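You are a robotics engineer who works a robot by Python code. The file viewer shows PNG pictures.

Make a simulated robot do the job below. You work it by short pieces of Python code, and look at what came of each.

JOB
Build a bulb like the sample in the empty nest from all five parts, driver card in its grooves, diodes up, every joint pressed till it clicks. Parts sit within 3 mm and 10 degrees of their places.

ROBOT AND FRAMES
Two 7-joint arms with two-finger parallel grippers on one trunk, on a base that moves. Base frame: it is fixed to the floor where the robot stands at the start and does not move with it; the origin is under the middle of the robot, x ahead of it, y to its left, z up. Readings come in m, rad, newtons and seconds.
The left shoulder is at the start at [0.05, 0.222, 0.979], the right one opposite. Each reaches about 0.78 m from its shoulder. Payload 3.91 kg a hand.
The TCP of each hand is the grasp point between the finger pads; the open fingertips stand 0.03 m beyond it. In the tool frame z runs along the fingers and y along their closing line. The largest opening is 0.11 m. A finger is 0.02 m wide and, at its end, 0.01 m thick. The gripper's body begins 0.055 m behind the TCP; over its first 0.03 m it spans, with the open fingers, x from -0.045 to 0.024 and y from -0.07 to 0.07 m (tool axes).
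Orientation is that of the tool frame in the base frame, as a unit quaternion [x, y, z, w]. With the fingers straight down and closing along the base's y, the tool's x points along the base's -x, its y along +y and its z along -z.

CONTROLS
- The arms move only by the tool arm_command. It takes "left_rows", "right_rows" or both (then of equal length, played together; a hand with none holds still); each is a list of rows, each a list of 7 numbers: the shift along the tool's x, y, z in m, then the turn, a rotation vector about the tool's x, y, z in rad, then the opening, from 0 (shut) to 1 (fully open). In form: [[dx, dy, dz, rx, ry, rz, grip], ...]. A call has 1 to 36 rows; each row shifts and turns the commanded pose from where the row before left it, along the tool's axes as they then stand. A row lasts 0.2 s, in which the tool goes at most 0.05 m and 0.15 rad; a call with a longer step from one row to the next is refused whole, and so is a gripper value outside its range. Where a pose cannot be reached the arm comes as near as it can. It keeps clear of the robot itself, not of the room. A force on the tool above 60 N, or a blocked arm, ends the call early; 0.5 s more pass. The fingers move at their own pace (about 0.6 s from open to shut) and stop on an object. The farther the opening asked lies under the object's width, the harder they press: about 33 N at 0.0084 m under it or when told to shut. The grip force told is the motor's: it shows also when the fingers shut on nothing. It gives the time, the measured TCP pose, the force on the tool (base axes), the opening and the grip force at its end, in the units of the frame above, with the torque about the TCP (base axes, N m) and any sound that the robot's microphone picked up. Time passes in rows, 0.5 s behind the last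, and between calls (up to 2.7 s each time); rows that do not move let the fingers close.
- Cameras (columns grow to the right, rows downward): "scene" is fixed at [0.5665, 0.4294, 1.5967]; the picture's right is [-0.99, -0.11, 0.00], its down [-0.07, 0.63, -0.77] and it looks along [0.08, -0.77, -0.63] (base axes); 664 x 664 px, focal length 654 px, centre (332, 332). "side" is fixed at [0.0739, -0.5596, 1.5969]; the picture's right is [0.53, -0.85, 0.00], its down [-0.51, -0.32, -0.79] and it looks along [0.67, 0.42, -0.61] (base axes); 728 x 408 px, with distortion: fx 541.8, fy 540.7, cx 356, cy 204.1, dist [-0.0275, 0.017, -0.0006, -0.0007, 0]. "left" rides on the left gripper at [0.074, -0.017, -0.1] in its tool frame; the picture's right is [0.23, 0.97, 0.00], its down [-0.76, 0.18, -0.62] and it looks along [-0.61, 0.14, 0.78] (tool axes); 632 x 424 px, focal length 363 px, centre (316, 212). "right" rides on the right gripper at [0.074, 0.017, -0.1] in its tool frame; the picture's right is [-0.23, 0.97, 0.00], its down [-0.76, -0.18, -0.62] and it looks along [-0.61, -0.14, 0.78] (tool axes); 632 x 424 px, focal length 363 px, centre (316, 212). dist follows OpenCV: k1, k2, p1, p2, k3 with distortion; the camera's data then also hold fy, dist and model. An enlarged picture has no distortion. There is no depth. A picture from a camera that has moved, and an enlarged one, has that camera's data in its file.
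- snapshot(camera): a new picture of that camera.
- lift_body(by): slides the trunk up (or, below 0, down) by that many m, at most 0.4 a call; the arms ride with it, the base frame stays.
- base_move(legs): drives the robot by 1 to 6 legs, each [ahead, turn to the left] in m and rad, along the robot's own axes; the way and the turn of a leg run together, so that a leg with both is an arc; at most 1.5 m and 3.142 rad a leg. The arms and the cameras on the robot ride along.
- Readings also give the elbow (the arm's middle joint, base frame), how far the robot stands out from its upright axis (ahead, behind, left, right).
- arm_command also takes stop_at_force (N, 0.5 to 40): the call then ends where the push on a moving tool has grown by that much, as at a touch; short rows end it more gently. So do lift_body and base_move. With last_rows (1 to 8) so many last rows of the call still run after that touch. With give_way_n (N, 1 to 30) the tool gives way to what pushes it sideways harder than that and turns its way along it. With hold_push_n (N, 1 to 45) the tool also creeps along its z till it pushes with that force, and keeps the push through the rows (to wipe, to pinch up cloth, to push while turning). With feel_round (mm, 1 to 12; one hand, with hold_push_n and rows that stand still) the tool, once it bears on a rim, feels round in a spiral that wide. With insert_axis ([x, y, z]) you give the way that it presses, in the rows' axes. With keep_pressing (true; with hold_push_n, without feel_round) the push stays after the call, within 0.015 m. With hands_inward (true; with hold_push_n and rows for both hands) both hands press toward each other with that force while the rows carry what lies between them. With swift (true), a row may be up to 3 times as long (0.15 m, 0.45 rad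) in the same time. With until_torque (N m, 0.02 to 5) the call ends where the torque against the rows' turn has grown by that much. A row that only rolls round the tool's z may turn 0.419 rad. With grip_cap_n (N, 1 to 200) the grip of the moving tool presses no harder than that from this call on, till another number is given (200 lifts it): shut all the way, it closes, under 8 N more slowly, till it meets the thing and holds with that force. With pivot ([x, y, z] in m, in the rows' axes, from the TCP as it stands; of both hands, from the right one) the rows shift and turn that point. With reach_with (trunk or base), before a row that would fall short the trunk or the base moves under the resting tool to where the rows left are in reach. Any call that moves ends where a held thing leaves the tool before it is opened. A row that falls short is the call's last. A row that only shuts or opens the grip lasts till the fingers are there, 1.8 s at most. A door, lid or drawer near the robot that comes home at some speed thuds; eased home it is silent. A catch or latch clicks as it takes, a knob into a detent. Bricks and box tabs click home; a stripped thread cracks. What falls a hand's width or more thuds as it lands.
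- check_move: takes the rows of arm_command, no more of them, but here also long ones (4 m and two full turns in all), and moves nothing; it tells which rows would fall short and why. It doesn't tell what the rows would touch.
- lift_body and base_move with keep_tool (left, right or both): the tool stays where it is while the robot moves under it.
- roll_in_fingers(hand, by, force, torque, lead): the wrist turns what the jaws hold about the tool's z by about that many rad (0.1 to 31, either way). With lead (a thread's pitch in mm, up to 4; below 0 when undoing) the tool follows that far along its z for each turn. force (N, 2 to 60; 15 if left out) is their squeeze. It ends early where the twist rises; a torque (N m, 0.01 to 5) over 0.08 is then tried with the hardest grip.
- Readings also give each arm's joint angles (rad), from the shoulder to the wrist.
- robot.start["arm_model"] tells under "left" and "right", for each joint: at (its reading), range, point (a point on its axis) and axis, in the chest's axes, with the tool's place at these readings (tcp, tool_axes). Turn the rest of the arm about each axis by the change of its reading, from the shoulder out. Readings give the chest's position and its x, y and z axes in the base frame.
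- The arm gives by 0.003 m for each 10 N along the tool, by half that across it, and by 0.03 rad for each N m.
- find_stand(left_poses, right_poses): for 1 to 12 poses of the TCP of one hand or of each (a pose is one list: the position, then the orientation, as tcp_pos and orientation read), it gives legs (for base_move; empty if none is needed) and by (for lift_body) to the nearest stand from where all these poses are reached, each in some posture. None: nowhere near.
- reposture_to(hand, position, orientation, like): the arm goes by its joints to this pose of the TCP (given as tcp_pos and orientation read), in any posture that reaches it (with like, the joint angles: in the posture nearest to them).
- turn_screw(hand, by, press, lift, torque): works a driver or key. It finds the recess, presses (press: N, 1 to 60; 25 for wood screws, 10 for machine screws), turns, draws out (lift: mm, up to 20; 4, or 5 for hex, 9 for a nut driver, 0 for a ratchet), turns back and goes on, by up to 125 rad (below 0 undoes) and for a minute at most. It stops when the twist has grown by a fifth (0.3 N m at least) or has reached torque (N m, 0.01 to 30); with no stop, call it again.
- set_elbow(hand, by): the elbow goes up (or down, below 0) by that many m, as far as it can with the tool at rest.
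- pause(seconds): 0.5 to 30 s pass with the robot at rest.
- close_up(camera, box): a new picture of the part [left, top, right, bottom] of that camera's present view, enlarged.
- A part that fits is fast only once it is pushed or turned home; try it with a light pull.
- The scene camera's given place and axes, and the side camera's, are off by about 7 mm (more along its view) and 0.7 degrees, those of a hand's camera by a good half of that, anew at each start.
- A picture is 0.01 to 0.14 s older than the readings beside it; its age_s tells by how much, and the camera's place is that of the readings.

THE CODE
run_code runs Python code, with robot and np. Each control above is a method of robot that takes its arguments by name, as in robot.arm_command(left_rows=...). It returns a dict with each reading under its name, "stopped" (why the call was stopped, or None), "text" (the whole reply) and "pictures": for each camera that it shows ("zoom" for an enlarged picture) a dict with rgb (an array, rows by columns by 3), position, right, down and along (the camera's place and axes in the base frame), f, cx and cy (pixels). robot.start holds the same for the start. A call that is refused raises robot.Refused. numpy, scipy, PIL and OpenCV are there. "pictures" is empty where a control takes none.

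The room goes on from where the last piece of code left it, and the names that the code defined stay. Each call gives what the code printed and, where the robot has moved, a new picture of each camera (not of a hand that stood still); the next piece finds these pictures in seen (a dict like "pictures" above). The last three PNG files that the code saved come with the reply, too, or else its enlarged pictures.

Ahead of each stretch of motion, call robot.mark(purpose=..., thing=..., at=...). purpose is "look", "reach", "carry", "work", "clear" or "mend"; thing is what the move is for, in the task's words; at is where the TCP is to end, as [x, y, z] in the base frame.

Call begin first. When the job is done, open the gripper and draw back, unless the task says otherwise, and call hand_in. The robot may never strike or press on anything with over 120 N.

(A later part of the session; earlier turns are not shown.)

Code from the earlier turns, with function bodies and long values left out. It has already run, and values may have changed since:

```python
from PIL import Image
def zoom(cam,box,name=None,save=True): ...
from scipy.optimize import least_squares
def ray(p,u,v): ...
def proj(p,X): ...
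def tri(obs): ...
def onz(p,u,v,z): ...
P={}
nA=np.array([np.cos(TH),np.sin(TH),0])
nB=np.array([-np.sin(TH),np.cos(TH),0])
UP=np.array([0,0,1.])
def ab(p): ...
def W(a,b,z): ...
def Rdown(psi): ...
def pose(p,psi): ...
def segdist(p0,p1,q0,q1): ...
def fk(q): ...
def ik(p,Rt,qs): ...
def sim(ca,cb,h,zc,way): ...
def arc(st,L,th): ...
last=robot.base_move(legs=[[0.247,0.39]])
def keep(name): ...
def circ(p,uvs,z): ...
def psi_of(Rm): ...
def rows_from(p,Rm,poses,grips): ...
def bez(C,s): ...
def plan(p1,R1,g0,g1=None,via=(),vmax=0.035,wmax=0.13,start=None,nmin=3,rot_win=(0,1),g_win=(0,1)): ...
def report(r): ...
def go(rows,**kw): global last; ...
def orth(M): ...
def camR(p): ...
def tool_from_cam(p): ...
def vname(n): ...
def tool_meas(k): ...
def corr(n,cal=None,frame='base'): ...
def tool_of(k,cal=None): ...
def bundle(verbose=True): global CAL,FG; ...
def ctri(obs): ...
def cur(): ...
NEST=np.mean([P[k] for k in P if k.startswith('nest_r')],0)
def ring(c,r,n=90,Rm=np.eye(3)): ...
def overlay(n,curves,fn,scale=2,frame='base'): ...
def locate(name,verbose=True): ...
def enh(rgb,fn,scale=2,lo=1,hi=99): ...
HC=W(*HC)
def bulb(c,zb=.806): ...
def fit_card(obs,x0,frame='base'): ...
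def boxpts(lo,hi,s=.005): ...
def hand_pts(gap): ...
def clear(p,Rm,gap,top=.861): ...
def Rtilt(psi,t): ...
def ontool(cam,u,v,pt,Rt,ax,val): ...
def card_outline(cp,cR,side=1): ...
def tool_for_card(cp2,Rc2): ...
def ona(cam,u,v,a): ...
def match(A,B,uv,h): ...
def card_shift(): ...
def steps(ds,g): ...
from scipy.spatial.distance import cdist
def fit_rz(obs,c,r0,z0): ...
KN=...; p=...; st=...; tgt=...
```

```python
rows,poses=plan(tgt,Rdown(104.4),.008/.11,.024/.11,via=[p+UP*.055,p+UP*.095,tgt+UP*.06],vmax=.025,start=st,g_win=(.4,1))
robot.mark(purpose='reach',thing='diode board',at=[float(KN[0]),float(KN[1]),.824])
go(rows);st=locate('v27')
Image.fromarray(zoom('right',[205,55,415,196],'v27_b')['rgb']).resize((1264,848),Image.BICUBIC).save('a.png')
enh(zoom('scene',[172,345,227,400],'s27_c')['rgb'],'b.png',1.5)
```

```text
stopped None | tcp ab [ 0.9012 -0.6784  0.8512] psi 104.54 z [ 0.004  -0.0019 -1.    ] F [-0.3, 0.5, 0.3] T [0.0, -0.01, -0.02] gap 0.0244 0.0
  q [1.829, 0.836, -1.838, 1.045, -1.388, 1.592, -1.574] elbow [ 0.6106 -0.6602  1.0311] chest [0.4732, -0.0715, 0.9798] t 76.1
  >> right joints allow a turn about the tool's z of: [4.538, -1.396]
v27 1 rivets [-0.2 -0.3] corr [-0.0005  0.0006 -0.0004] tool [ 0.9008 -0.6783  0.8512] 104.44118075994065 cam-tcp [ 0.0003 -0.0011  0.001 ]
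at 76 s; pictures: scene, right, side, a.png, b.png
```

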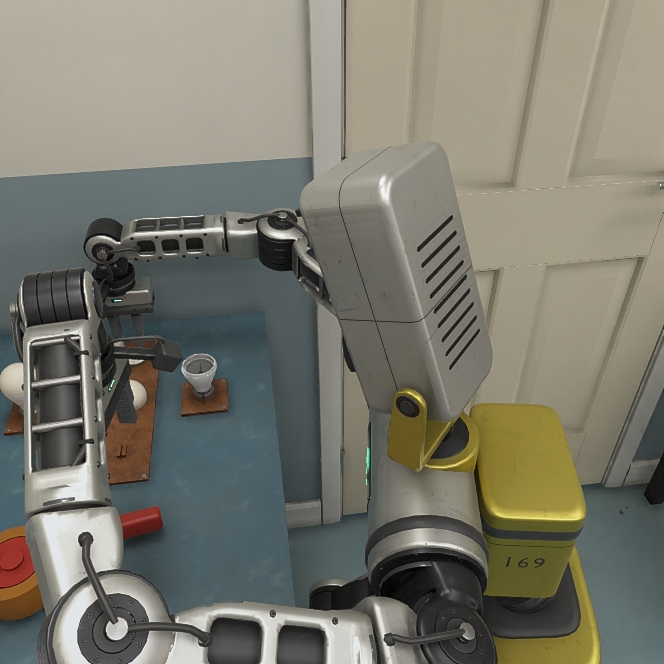

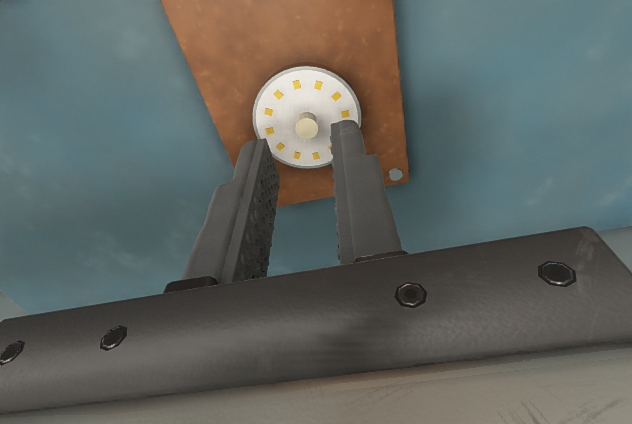

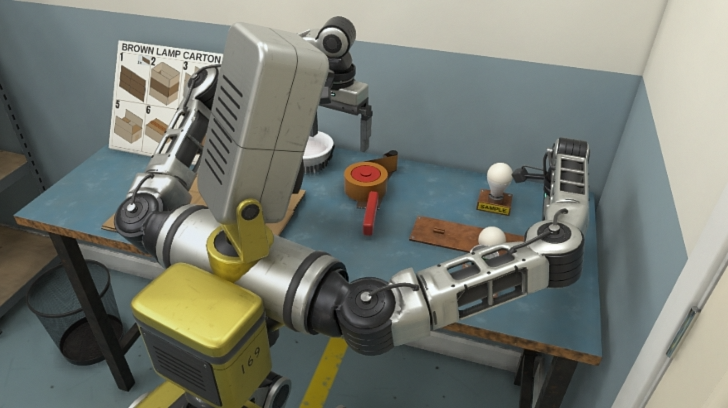

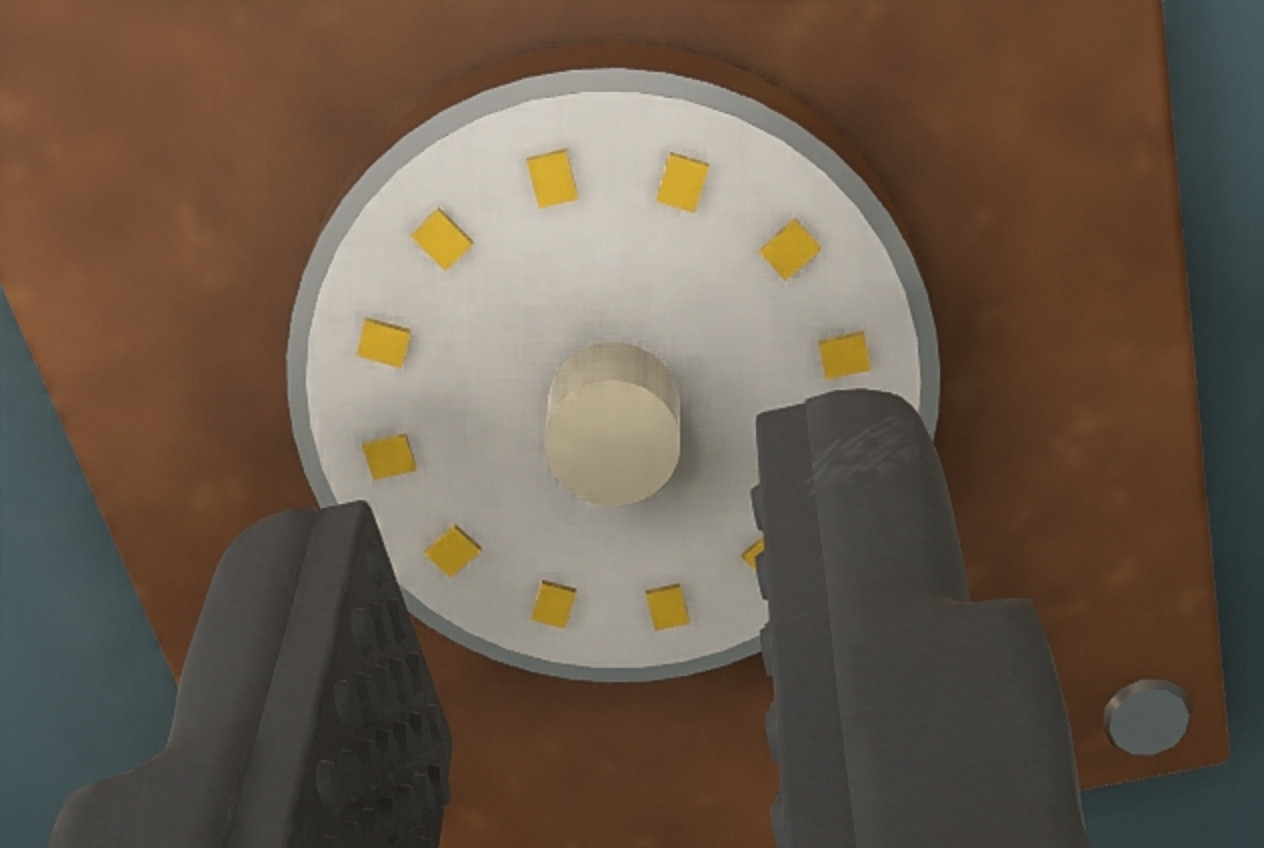

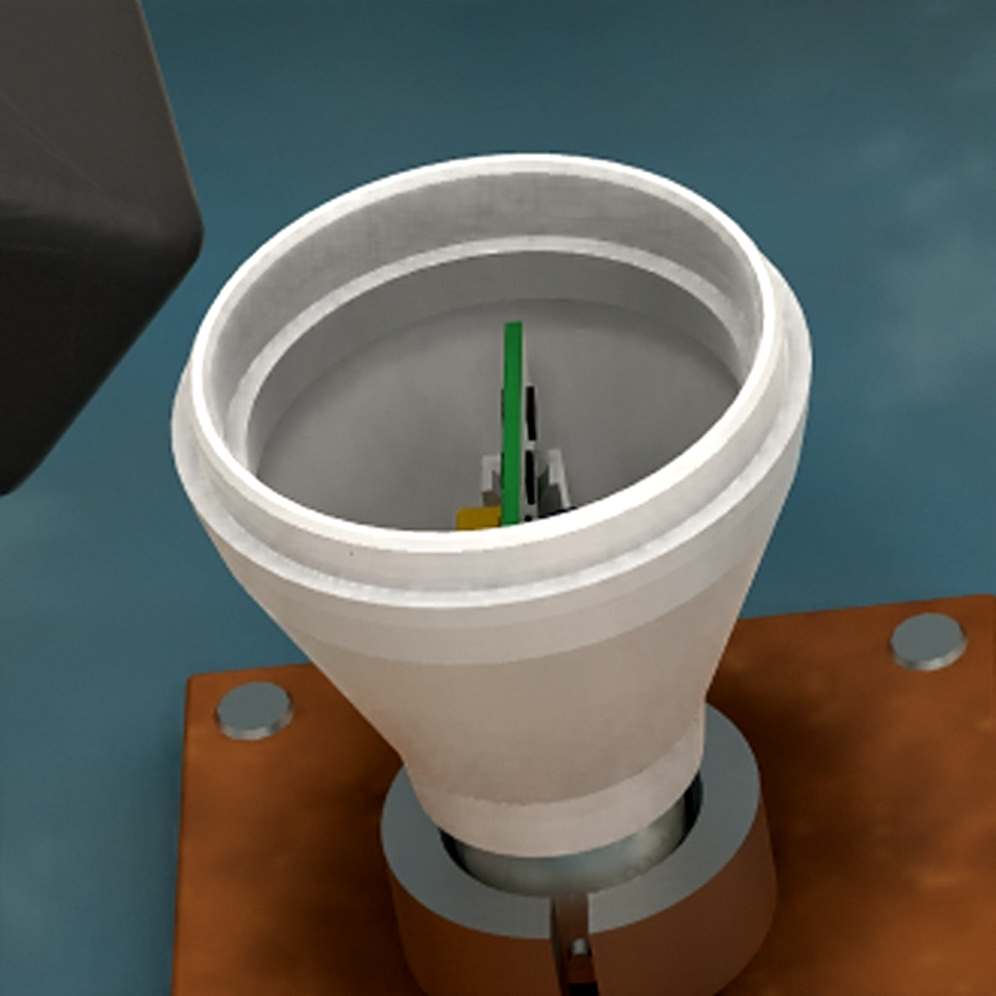

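```python
c=corr('v27_b')
kc,kd=circ(c,[(545/2,442/2),(681/2,442/2),(613/2,380/2),(613/2,506/2)],KN[2]);print('knob',kc,kd)
KC=W(*kc)
rz,e=fit_rz([('v27_b',286/2,375/2),('v27_b',941/2,375/2),('v27_b',613/2,68/2),('v27_b',613/2,683/2),('s_cap',174,218),('s_cap',478,168),('s_cap',355,103),('d_cap',410,148),('d_cap',470,304)],KC,.0247,.793);print('board',rz,e)
BZ=rz[1];BR=rz[0]
tgt=KC.copy();tgt[2]=BZ+.0318
rows,_=plan(tgt,Rdown(104.4),.024/.11,.019/.11,via=[tgt+UP*.017],vmax=.007,start=tool_of('v27'))
go(rows,stop_at_force=4);st=locate('v28');print('knob in tool',st[1].T@(KC-st[0]))
zoom('right',[205,75,415,216],'v28_b');overlay('v28_b',[ring(KC,.005),ring([KC[0],KC[1],BZ],BR)],'a.png')
```

```text
knob [ 0.9017 -0.6784  0.8004] 0.010124833241646468
board [0.0251 0.793 ] [0.6 0.1 1.3 1.3 0.6 1.2 0.8 0.5 0.2]
stopped None | tcp ab [ 0.9019 -0.679   0.8238] psi 104.38 z [-0.0056  0.0007 -1.    ] F [0.6, -0.2, 0.3] T [-0.01, 0.0, -0.01] gap 0.0183 0.1
  q [1.778, 0.838, -1.841, 1.051, -1.393, 1.546, -1.573] elbow [ 0.6108 -0.6607  1.0178] chest [0.4732, -0.0715, 0.9798] t 77.8
  >> right joints allow a turn about the tool's z of: [4.538, -1.396]
v28 1 rivets [-0.2 -0.1] corr [-0.0007  0.0003 -0.0003] tool [ 0.9012 -0.6789  0.8237] 104.6065158574165 cam-tcp [ 0.0001 -0.0004  0.0003]
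knob in tool [0.0005 0.0006 0.0233]
at 78 s; pictures: scene, right, side, a.png
```

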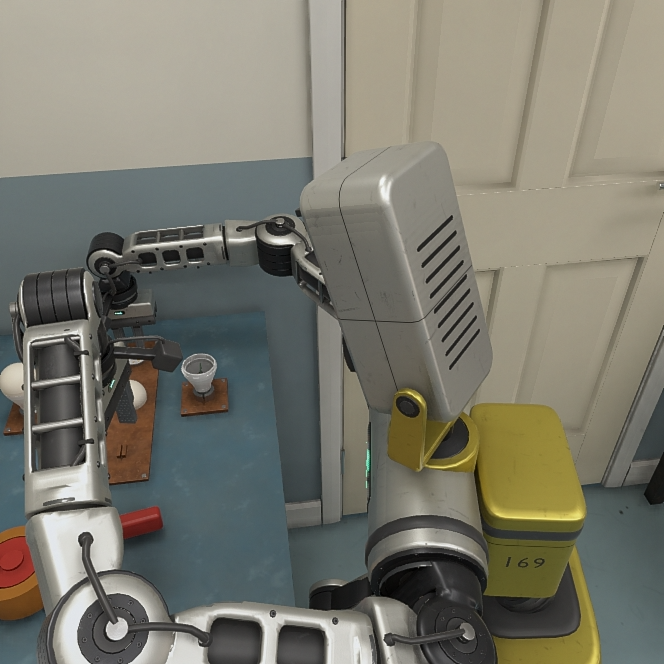

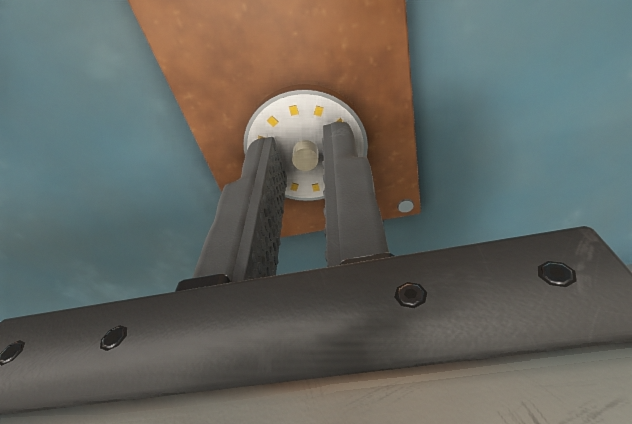

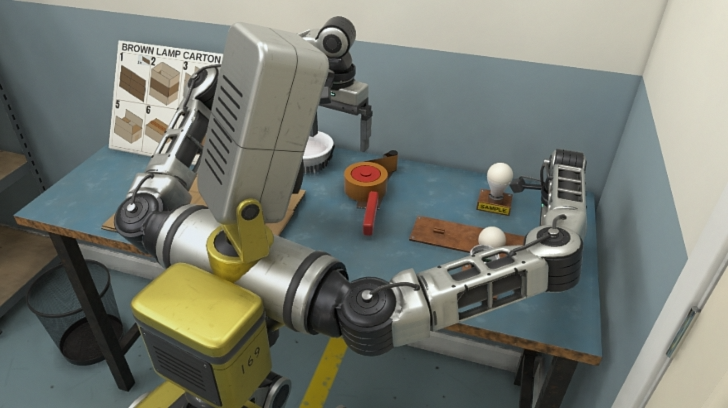

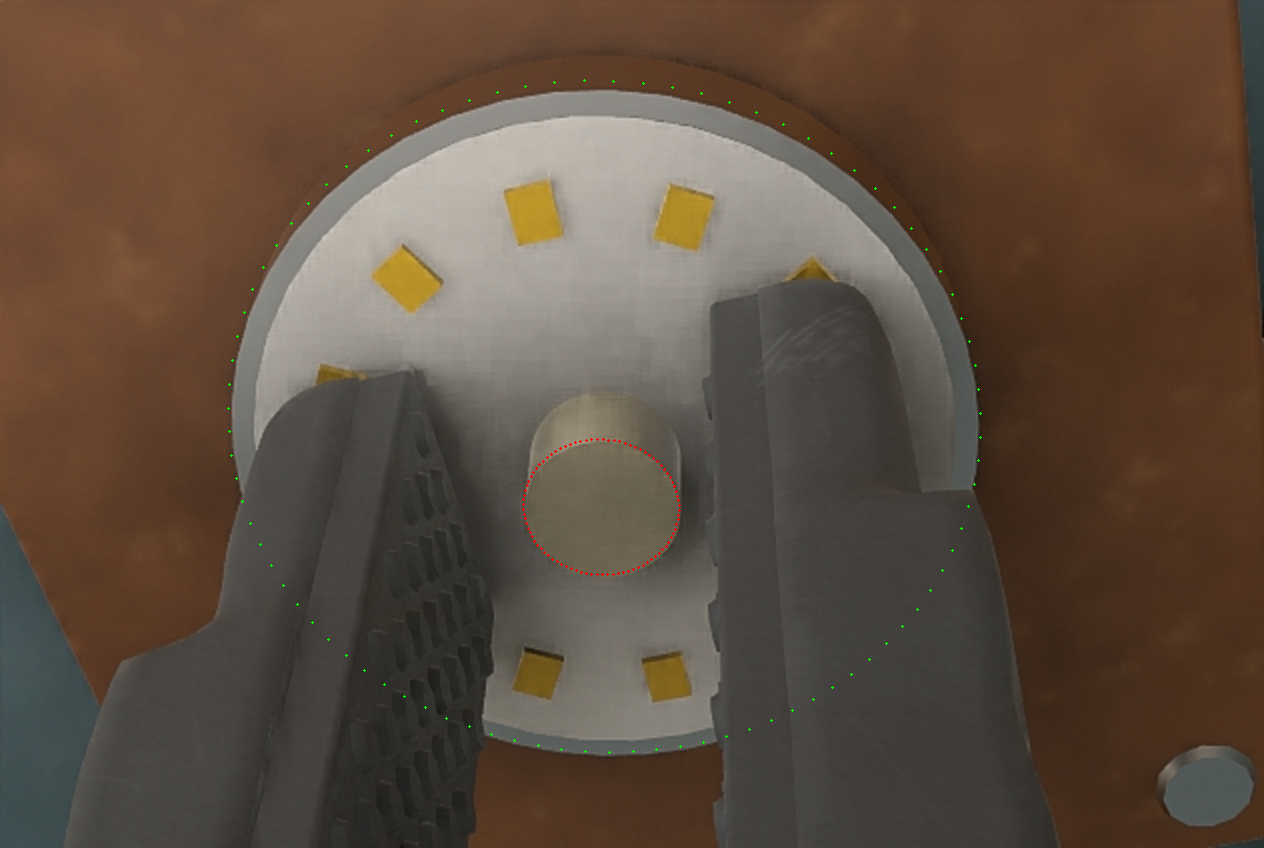

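```python
go([[0,0,0,0,0,0,0]]);st=locate('v29');p=st[0]
zoom('right',[205,75,415,216],'v29_b')
tgt=NEST.copy()+nA*.0002-nB*.0004;tgt[2]=.9035
rows,poses=plan(tgt,st[1],0,via=[p+UP*.09,p*.55+tgt*.45+UP*.10,tgt+UP*.04],vmax=.025,start=st)
for q,_ in poses: print(round(np.linalg.norm((q-NEST)[:2]),3),round(q[2]-.038,3),end=' | ')
ok=all(np.linalg.norm((q-NEST)[:2])<.01 or np.linalg.norm((q-NEST)[:2])>.075 or q[2]-.038>.872 for q,_ in poses)
if ok and .006<last['right_finger_gap']<.011:
    robot.mark(purpose='carry',thing='diode board',at=[float(tgt[0]),float(tgt[1]),.892])
    go(rows);st=locate('v30')
    Image.fromarray(zoom('right',[195,65,415,213],'v30_b')['rgb']).resize((1264,848),Image.BICUBIC).save('a.png')
    enh(zoom('scene',[172,340,227,395],'s30_b')['rgb'],'b.png',1.5,0,100)
```

```text
stopped None | tcp ab [ 0.9019 -0.679   0.8237] psi 104.38 z [-0.0056  0.0007 -1.    ] F [-0.6, -0.7, -0.6] T [0.01, 0.01, -0.01] gap 0.0086 32.9
  q [1.778, 0.838, -1.841, 1.051, -1.393, 1.545, -1.571] elbow [ 0.6108 -0.6607  1.0178] chest [0.4732, -0.0715, 0.9798] t 78.3
  >> right_mean force: [-0.07, 0.04, -0.06]
  >> right joints allow a turn about the tool's z of: [4.538, -1.396]
v29 1 rivets [-0.2 -0.1] corr [-0.0007  0.0003 -0.0003] tool [ 0.9013 -0.6788  0.8236] 104.61170669478358 cam-tcp [ 0.0002 -0.0003  0.0003]
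0.176 0.797 | 0.174 0.812 | 0.168 0.83 | 0.158 0.848 | 0.144 0.865 | 0.125 0.88 | 0.103 0.89 | 0.08 0.897 | 0.057 0.898 | 0.037 0.896 | 0.021 0.891 | 0.01 0.884 | 0.004 0.877 | 0.001 0.87 | 0.0 0.865 | stopped None | tcp ab [ 0.7726 -0.5577  0.904 ] psi 104.38 z [-0.0056  0.0007 -1.    ] F [0.0, 0.2, 0.4] T [-0.01, 0.0, -0.02] gap 0.0086 33.1
  q [2.086, 1.127, -1.813, 1.894, -1.29, 1.721, -1.002] elbow [ 0.5246 -0.6953  1.0468] chest [0.4732, -0.0712, 0.9789] t 81.6
  >> right joints allow a turn about the tool's z of: [4.014, -1.92]
v30 1 rivets [ 0.2 -0.1] corr [ 0.0009 -0.0002 -0.0001] tool [ 0.7736 -0.5581  0.9042] 104.4288840053593 cam-tcp [ 0.0003 -0.0005  0.0006]
at 82 s; pictures: scene, right, side, a.png, b.png
```

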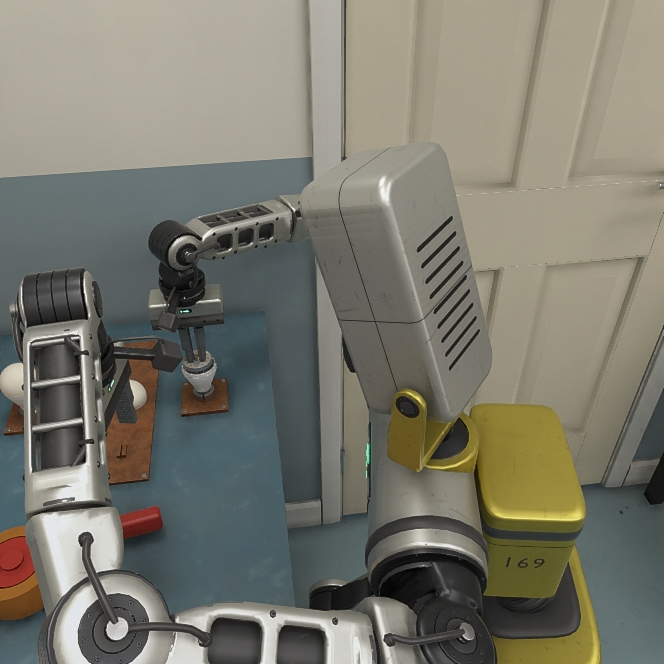

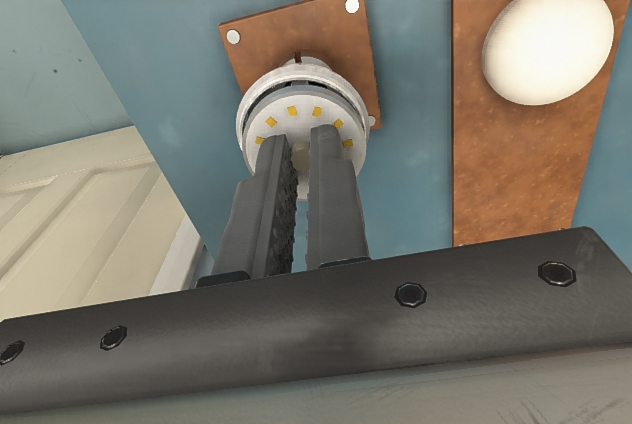

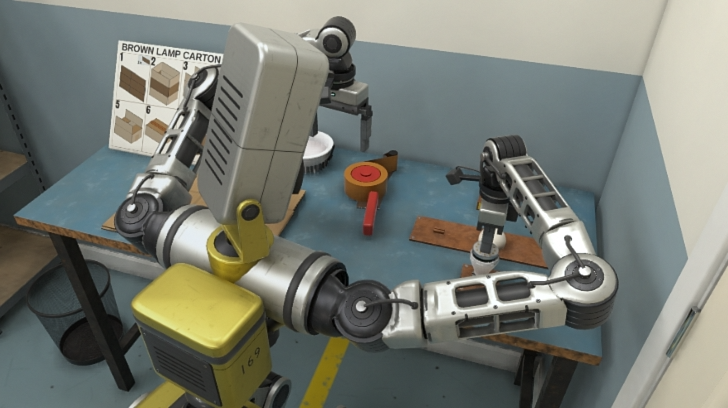

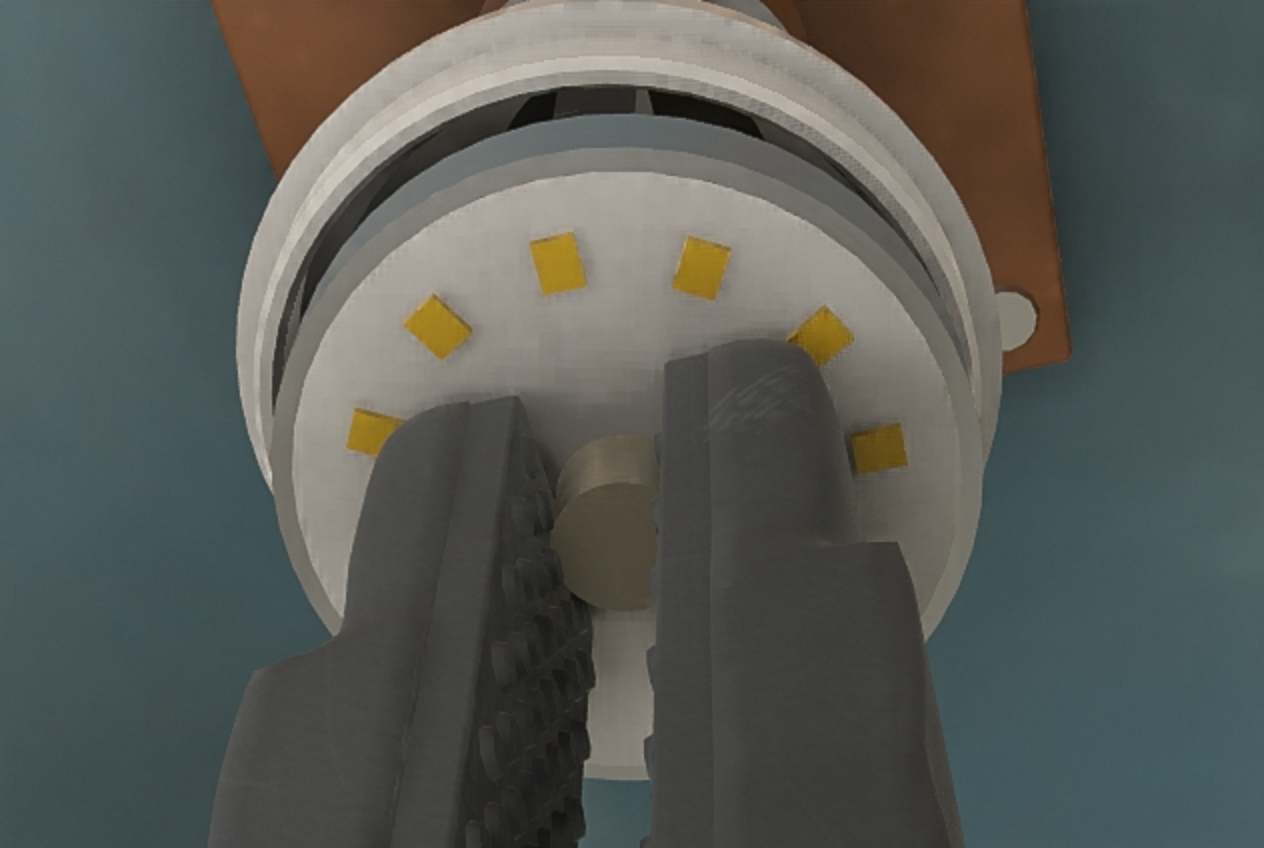

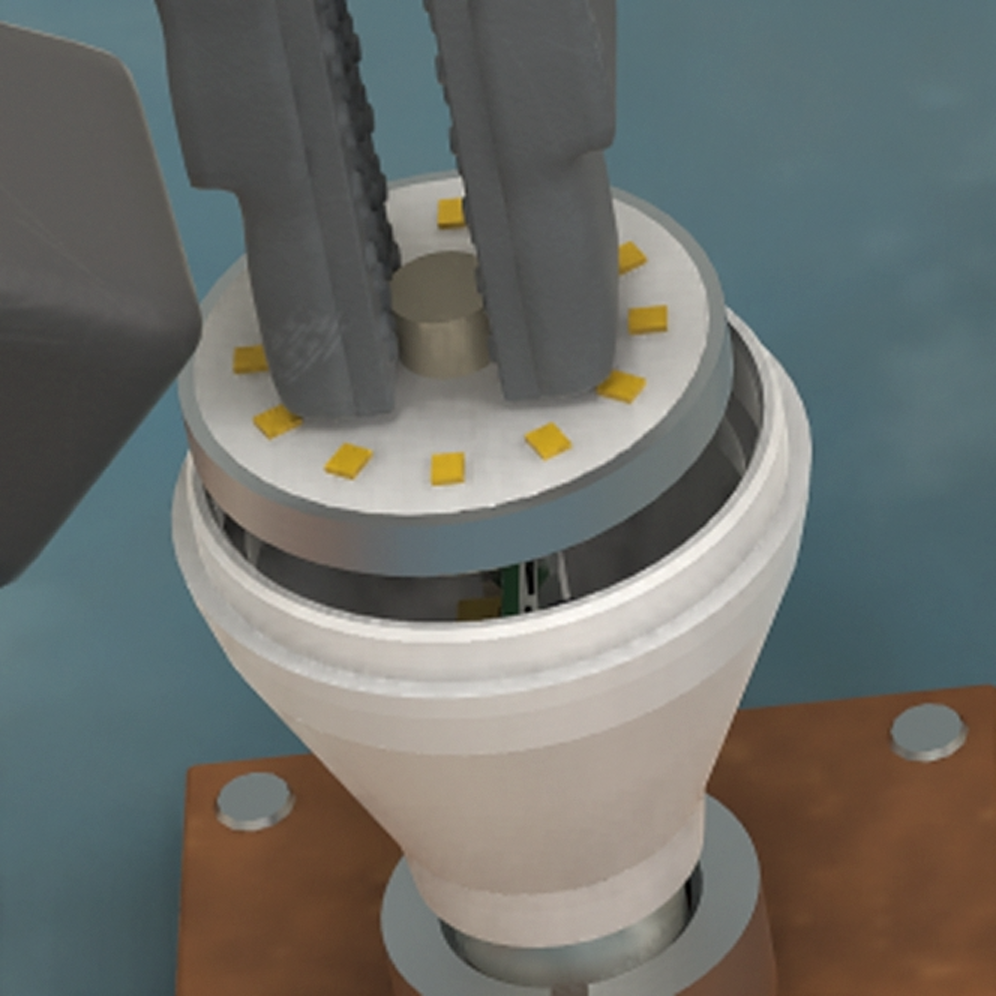

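```python
def fit_circle(obs,c0,r0):
    def f(x):
        out=[]
        for n,u,v in obs:
            X=onz(corr(n),u,v,x[2]);out.append((np.linalg.norm(X[:2]-x[:2])-x[3])*1e4)
        return np.array(out)
    s=least_squares(f,np.r_[c0,r0],x_scale=.001);print(ab(s.x[:3]),round(s.x[3],5),s.fun.round(1));return s.x[:3],s.x[3]
h=lambda n,L,k:[(n,u/k,v/k) for u,v in L]
bc,br=fit_circle(h('v30_b',[(271,460),(983,470),(625,148),(620,780),(339,633),(927,640)],2)+h('s30_b',[(180,385),(725,305),(420,527),(440,175),(612,186)],1.5),NEST+UP*.07,.025)
rc,rr=fit_circle(h('v30_b',[(253,375),(620,55),(982,370)],2)+h('s27_c',[(525,153),(425,552),(190,380),(775,325)],1.5),NEST+UP*.058,.027)
bb,_=fit_circle(h('v30_b',[(625,114),(420,182),(830,180),(320,295)],2)+h('s30_b',[(430,577),(734,355),(220,507),(620,527)],1.5),NEST+UP*.064,.025)
dlt=rc-bc;dlt[2]=0;print('shift',ab(dlt))
st=tool_of('v30');BT=st[0]+dlt
if np.linalg.norm(dlt)<.004:
    tgt=st[0]+dlt*.85-UP*.004
    rows,_=plan(tgt,st[1],0,nmin=2,start=st)
    go(rows);st=locate('v31');print('left',ab(BT-st[0]))
    Image.fromarray(zoom('right',[195,65,415,213],'v31_b')['rgb']).resize((1264,848),Image.BICUBIC).save('a.png')
    enh(zoom('scene',[172,340,227,395],'s31_b')['rgb'],'b.png',1.5,0,100)
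```

```text
[ 0.7734 -0.5584  0.8733] 0.02491 [ 1.3  1.   1.3  0.1 -4.6  0.2 -1.1  1.3 -1.3 -1.7  3.4]
[ 0.7722 -0.5585  0.8615] 0.02732 [-0.5  0.7  0.5  3.9  3.7 -4.8 -3.5]
[ 0.7734 -0.5589  0.8668] 0.02503 [ 3.  -1.2 -0.2 -1.2 -1.7  0.4 -0.5  1.4]
shift [-0.0012 -0.0001  0.    ]
stopped None | tcp ab [ 0.7726 -0.5572  0.9007] psi 104.38 z [-0.0056  0.0007 -1.    ] F [0.6, 0.0, 0.0] T [0.01, 0.01, -0.02] gap 0.0086 33.5
  q [2.08, 1.134, -1.815, 1.902, -1.297, 1.714, -1.002] elbow [ 0.5248 -0.6927  1.0451] chest [0.4731, -0.0711, 0.9789] t 82.4
  >> right joints allow a turn about the tool's z of: [4.014, -1.92]
v31 1 rivets [0.2 0.2] corr [ 0.0006 -0.0007 -0.    ] tool [ 0.7727 -0.5585  0.9008] 104.55151254641277 cam-tcp [-0.0009 -0.0012  0.0002]
left [-0.0003  0.0003  0.0034]
at 82 s; pictures: scene, right, side, a.png, b.png
```

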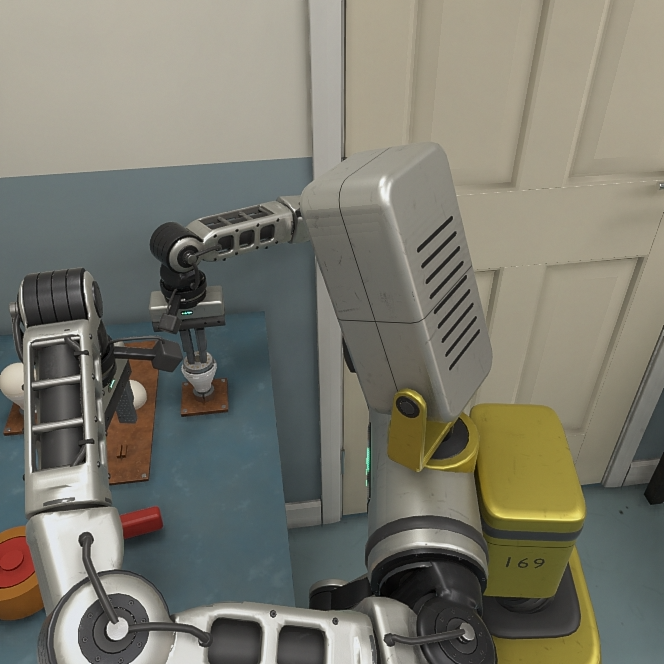

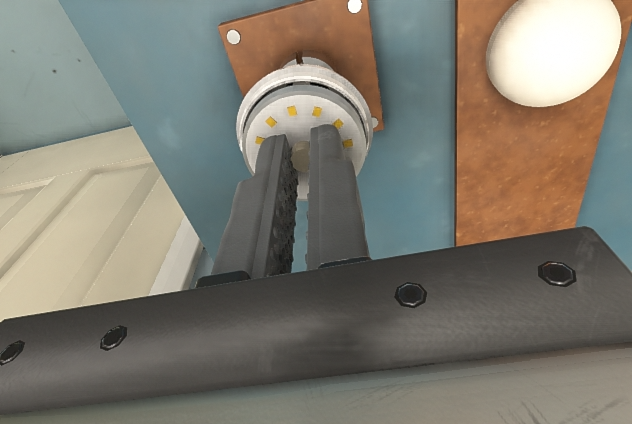

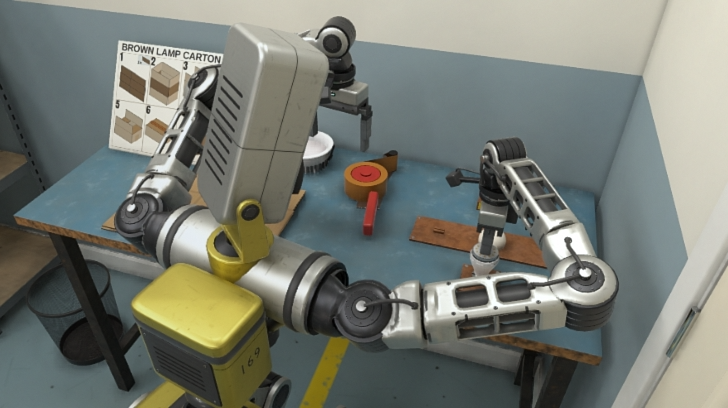

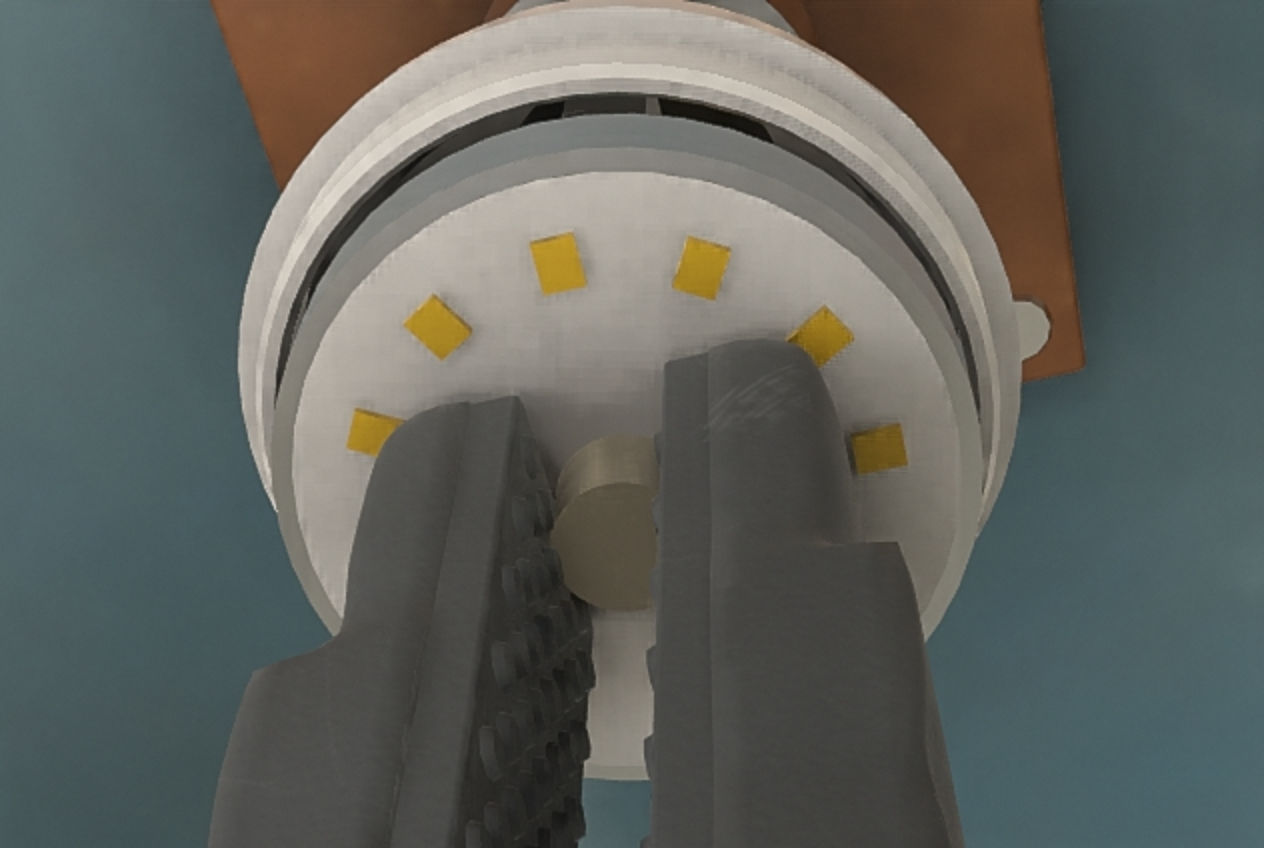

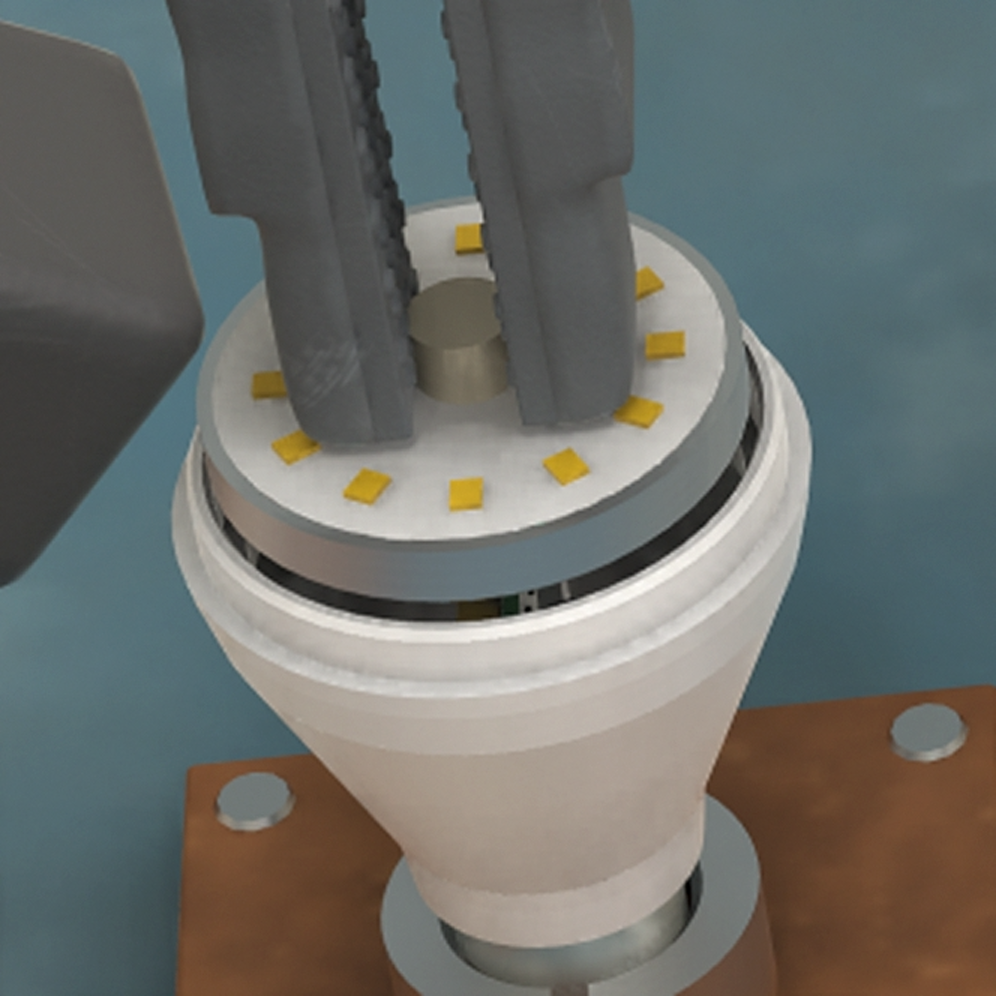

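```python
robot.mark(purpose='work',thing='diode board into housing',at=[float(BT[0]),float(BT[1]),.8915])
go(steps([(-.0002,.0001,-.0015)]+[(0,0,-.0016)]*9,0),stop_at_force=13);st=locate('v32')
Image.fromarray(zoom('right',[195,65,415,213],'v32_b')['rgb']).resize((1264,848),Image.BICUBIC).save('a.png')
enh(zoom('scene',[172,348,227,403],'s32_b')['rgb'],'b.png',1.5,0,100)
```

```text
stopped None | tcp ab [ 0.7724 -0.5593  0.8907] psi 104.38 z [-0.0004 -0.0028 -1.    ] F [-1.0, -0.3, 13.2] T [-0.06, 0.07, 0.04] gap 0.0086 33.2
  q [2.056, 1.141, -1.82, 1.915, -1.319, 1.689, -1.0] elbow [ 0.5215 -0.6972  1.0417] chest [0.4721, -0.0701, 0.9797] t 84.6
  >> right joints allow a turn about the tool's z of: [4.014, -1.92]
  >> heard: snap
v32 1 rivets [-0.2 -0.1] corr [-0.0003  0.0005 -0.    ] tool [ 0.7726 -0.5584  0.8902] 104.4345321585923 cam-tcp [ 0.0009  0.0007 -0.001 ]
at 85 s; pictures: scene, right, side, a.png, b.png
```

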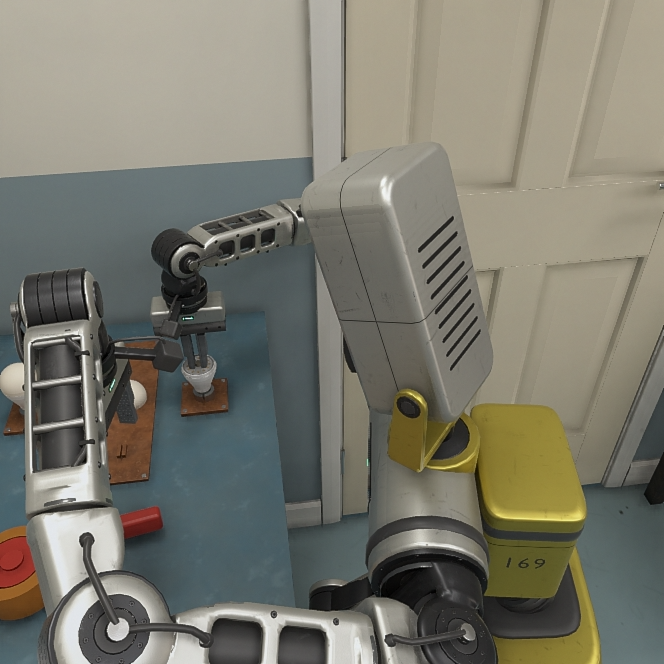

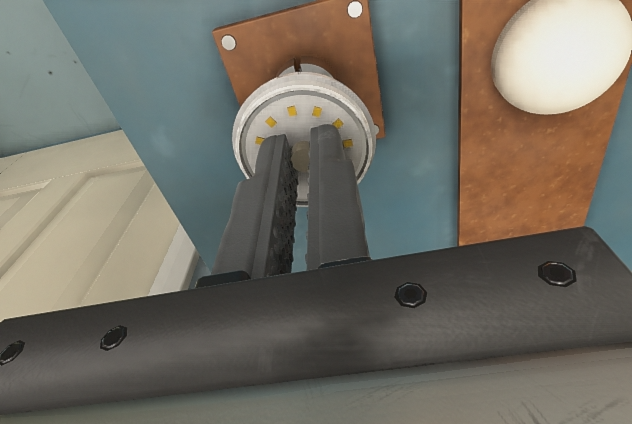

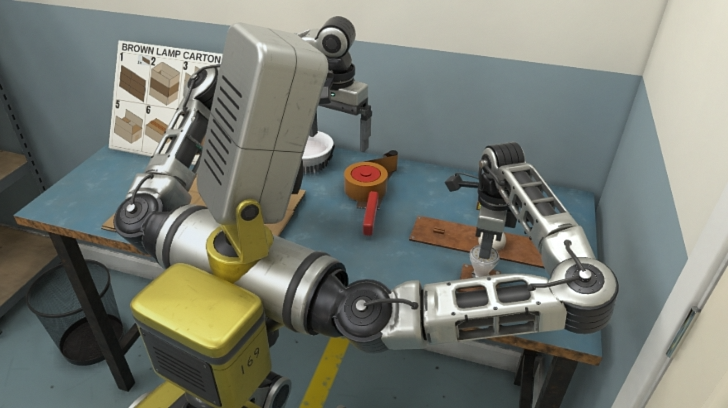

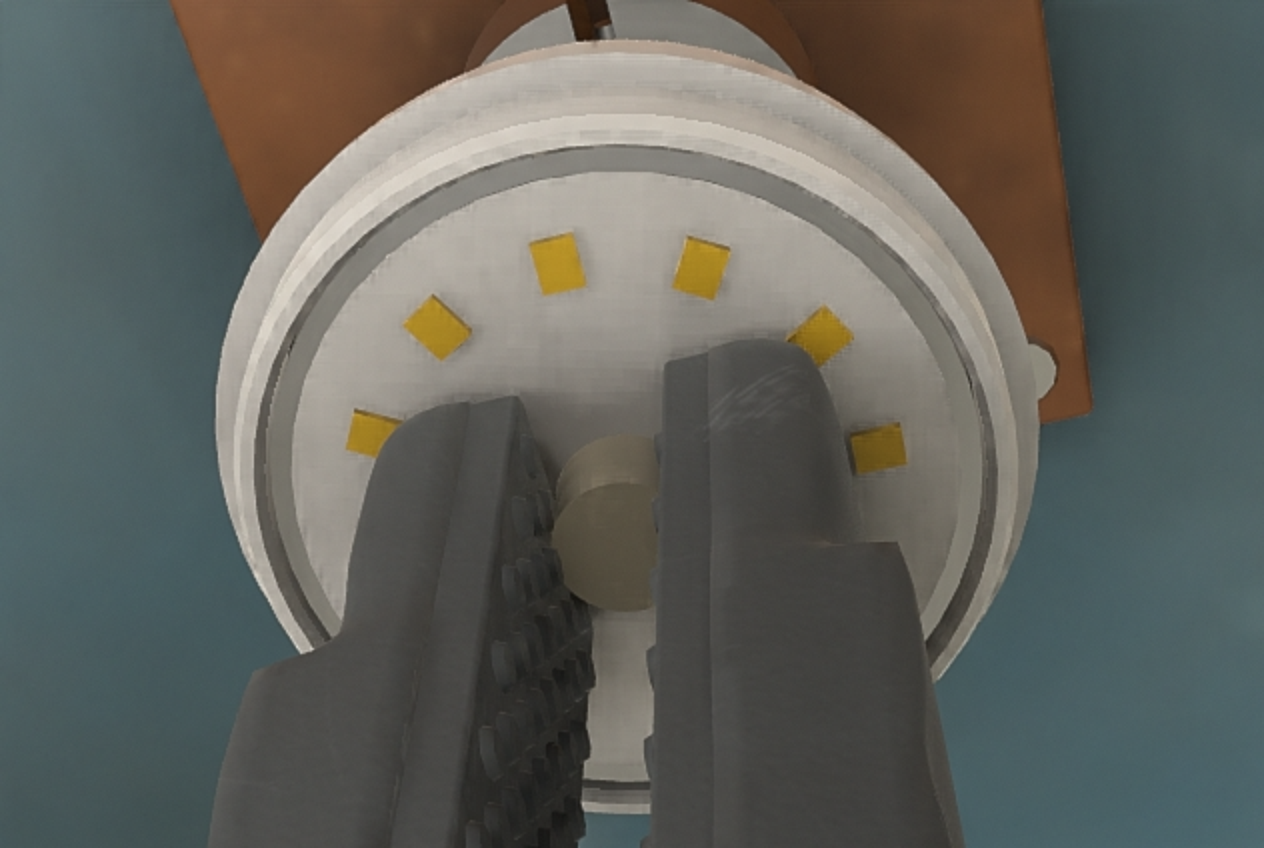

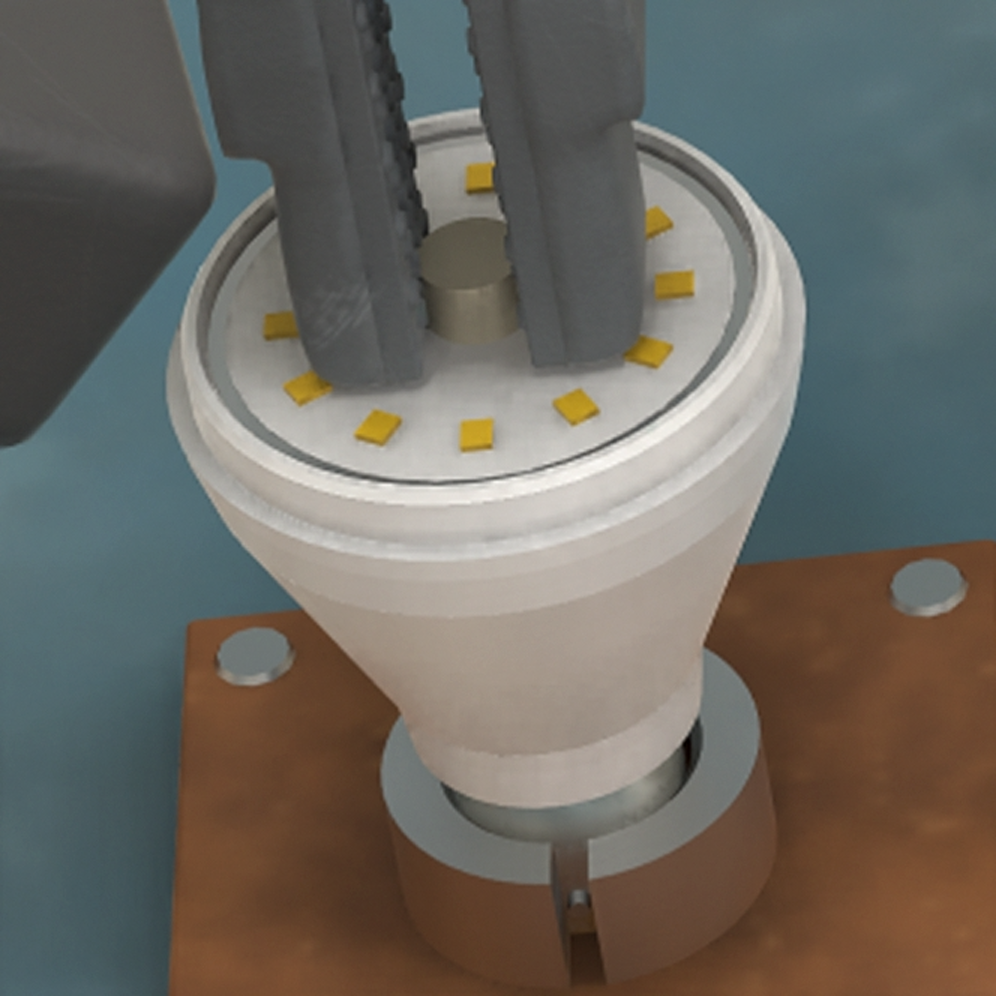

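```python
a=zoom('scene',[180,362,228,410])['rgb']
go(steps([(0,0,.003),(0,0,.003),(0,0,.002)],0));st=locate('v33')
b=zoom('scene',[180,362,228,410])['rgb']
Image.fromarray(np.hstack([a,b])).save('a.png')
# dome from its outlines in earlier pictures
def fit_sphere(obs,c0):
    def f(x):
        out=[]
        for n,u,v in obs:
            o,d=ray(corr(n),u,v);out.append((np.linalg.norm(np.cross(x[:3]-o,d))-x[3])*1e4)
        return np.array(out)
    s=least_squares(f,np.r_[c0,.03],x_scale=.001);print(ab(s.x[:3]),s.x[3],s.fun.round(1));return s.x[:3],s.x[3]
DC,DR=fit_sphere(h('d_house',[(1090,384),(880,540),(1290,545),(1230,440),(950,437)],2)+[('s_all',230,195),('s_all',160,255),('s_all',298,245),('s_cap',270,463)],W(.9015,-.57,.792))
overlay('d_house',[ring([DC[0],DC[1],.786],DR),ring(DC,DR)],'b.png')
```

```text
stopped None | tcp ab [ 0.773  -0.5584  0.8921] psi 104.63 z [-0.0056  0.0007 -1.    ] F [0.6, -0.9, -0.2] T [0.02, 0.03, 0.02] gap 0.0086 33.3
  q [2.058, 1.14, -1.815, 1.909, -1.311, 1.698, -1.0] elbow [ 0.5229 -0.6946  1.0432] chest [0.4733, -0.0726, 0.9797] t 85.5
  >> right joints allow a turn about the tool's z of: [4.014, -1.92]
v33 1 rivets [ 0.1 -0. ] corr [ 0.0003 -0.     -0.0001] tool [ 0.7729 -0.5586  0.8924] 104.51532403502627 cam-tcp [-0.0008 -0.0004  0.0007]
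[ 0.9014 -0.5688  0.7938] 0.02925382587547453 [ 5.  -3.3 -7.8  2.1 -4.7 -1.5  5.1  5.2 -0. ]
at 86 s; pictures: scene, side, a.png, b.png
```

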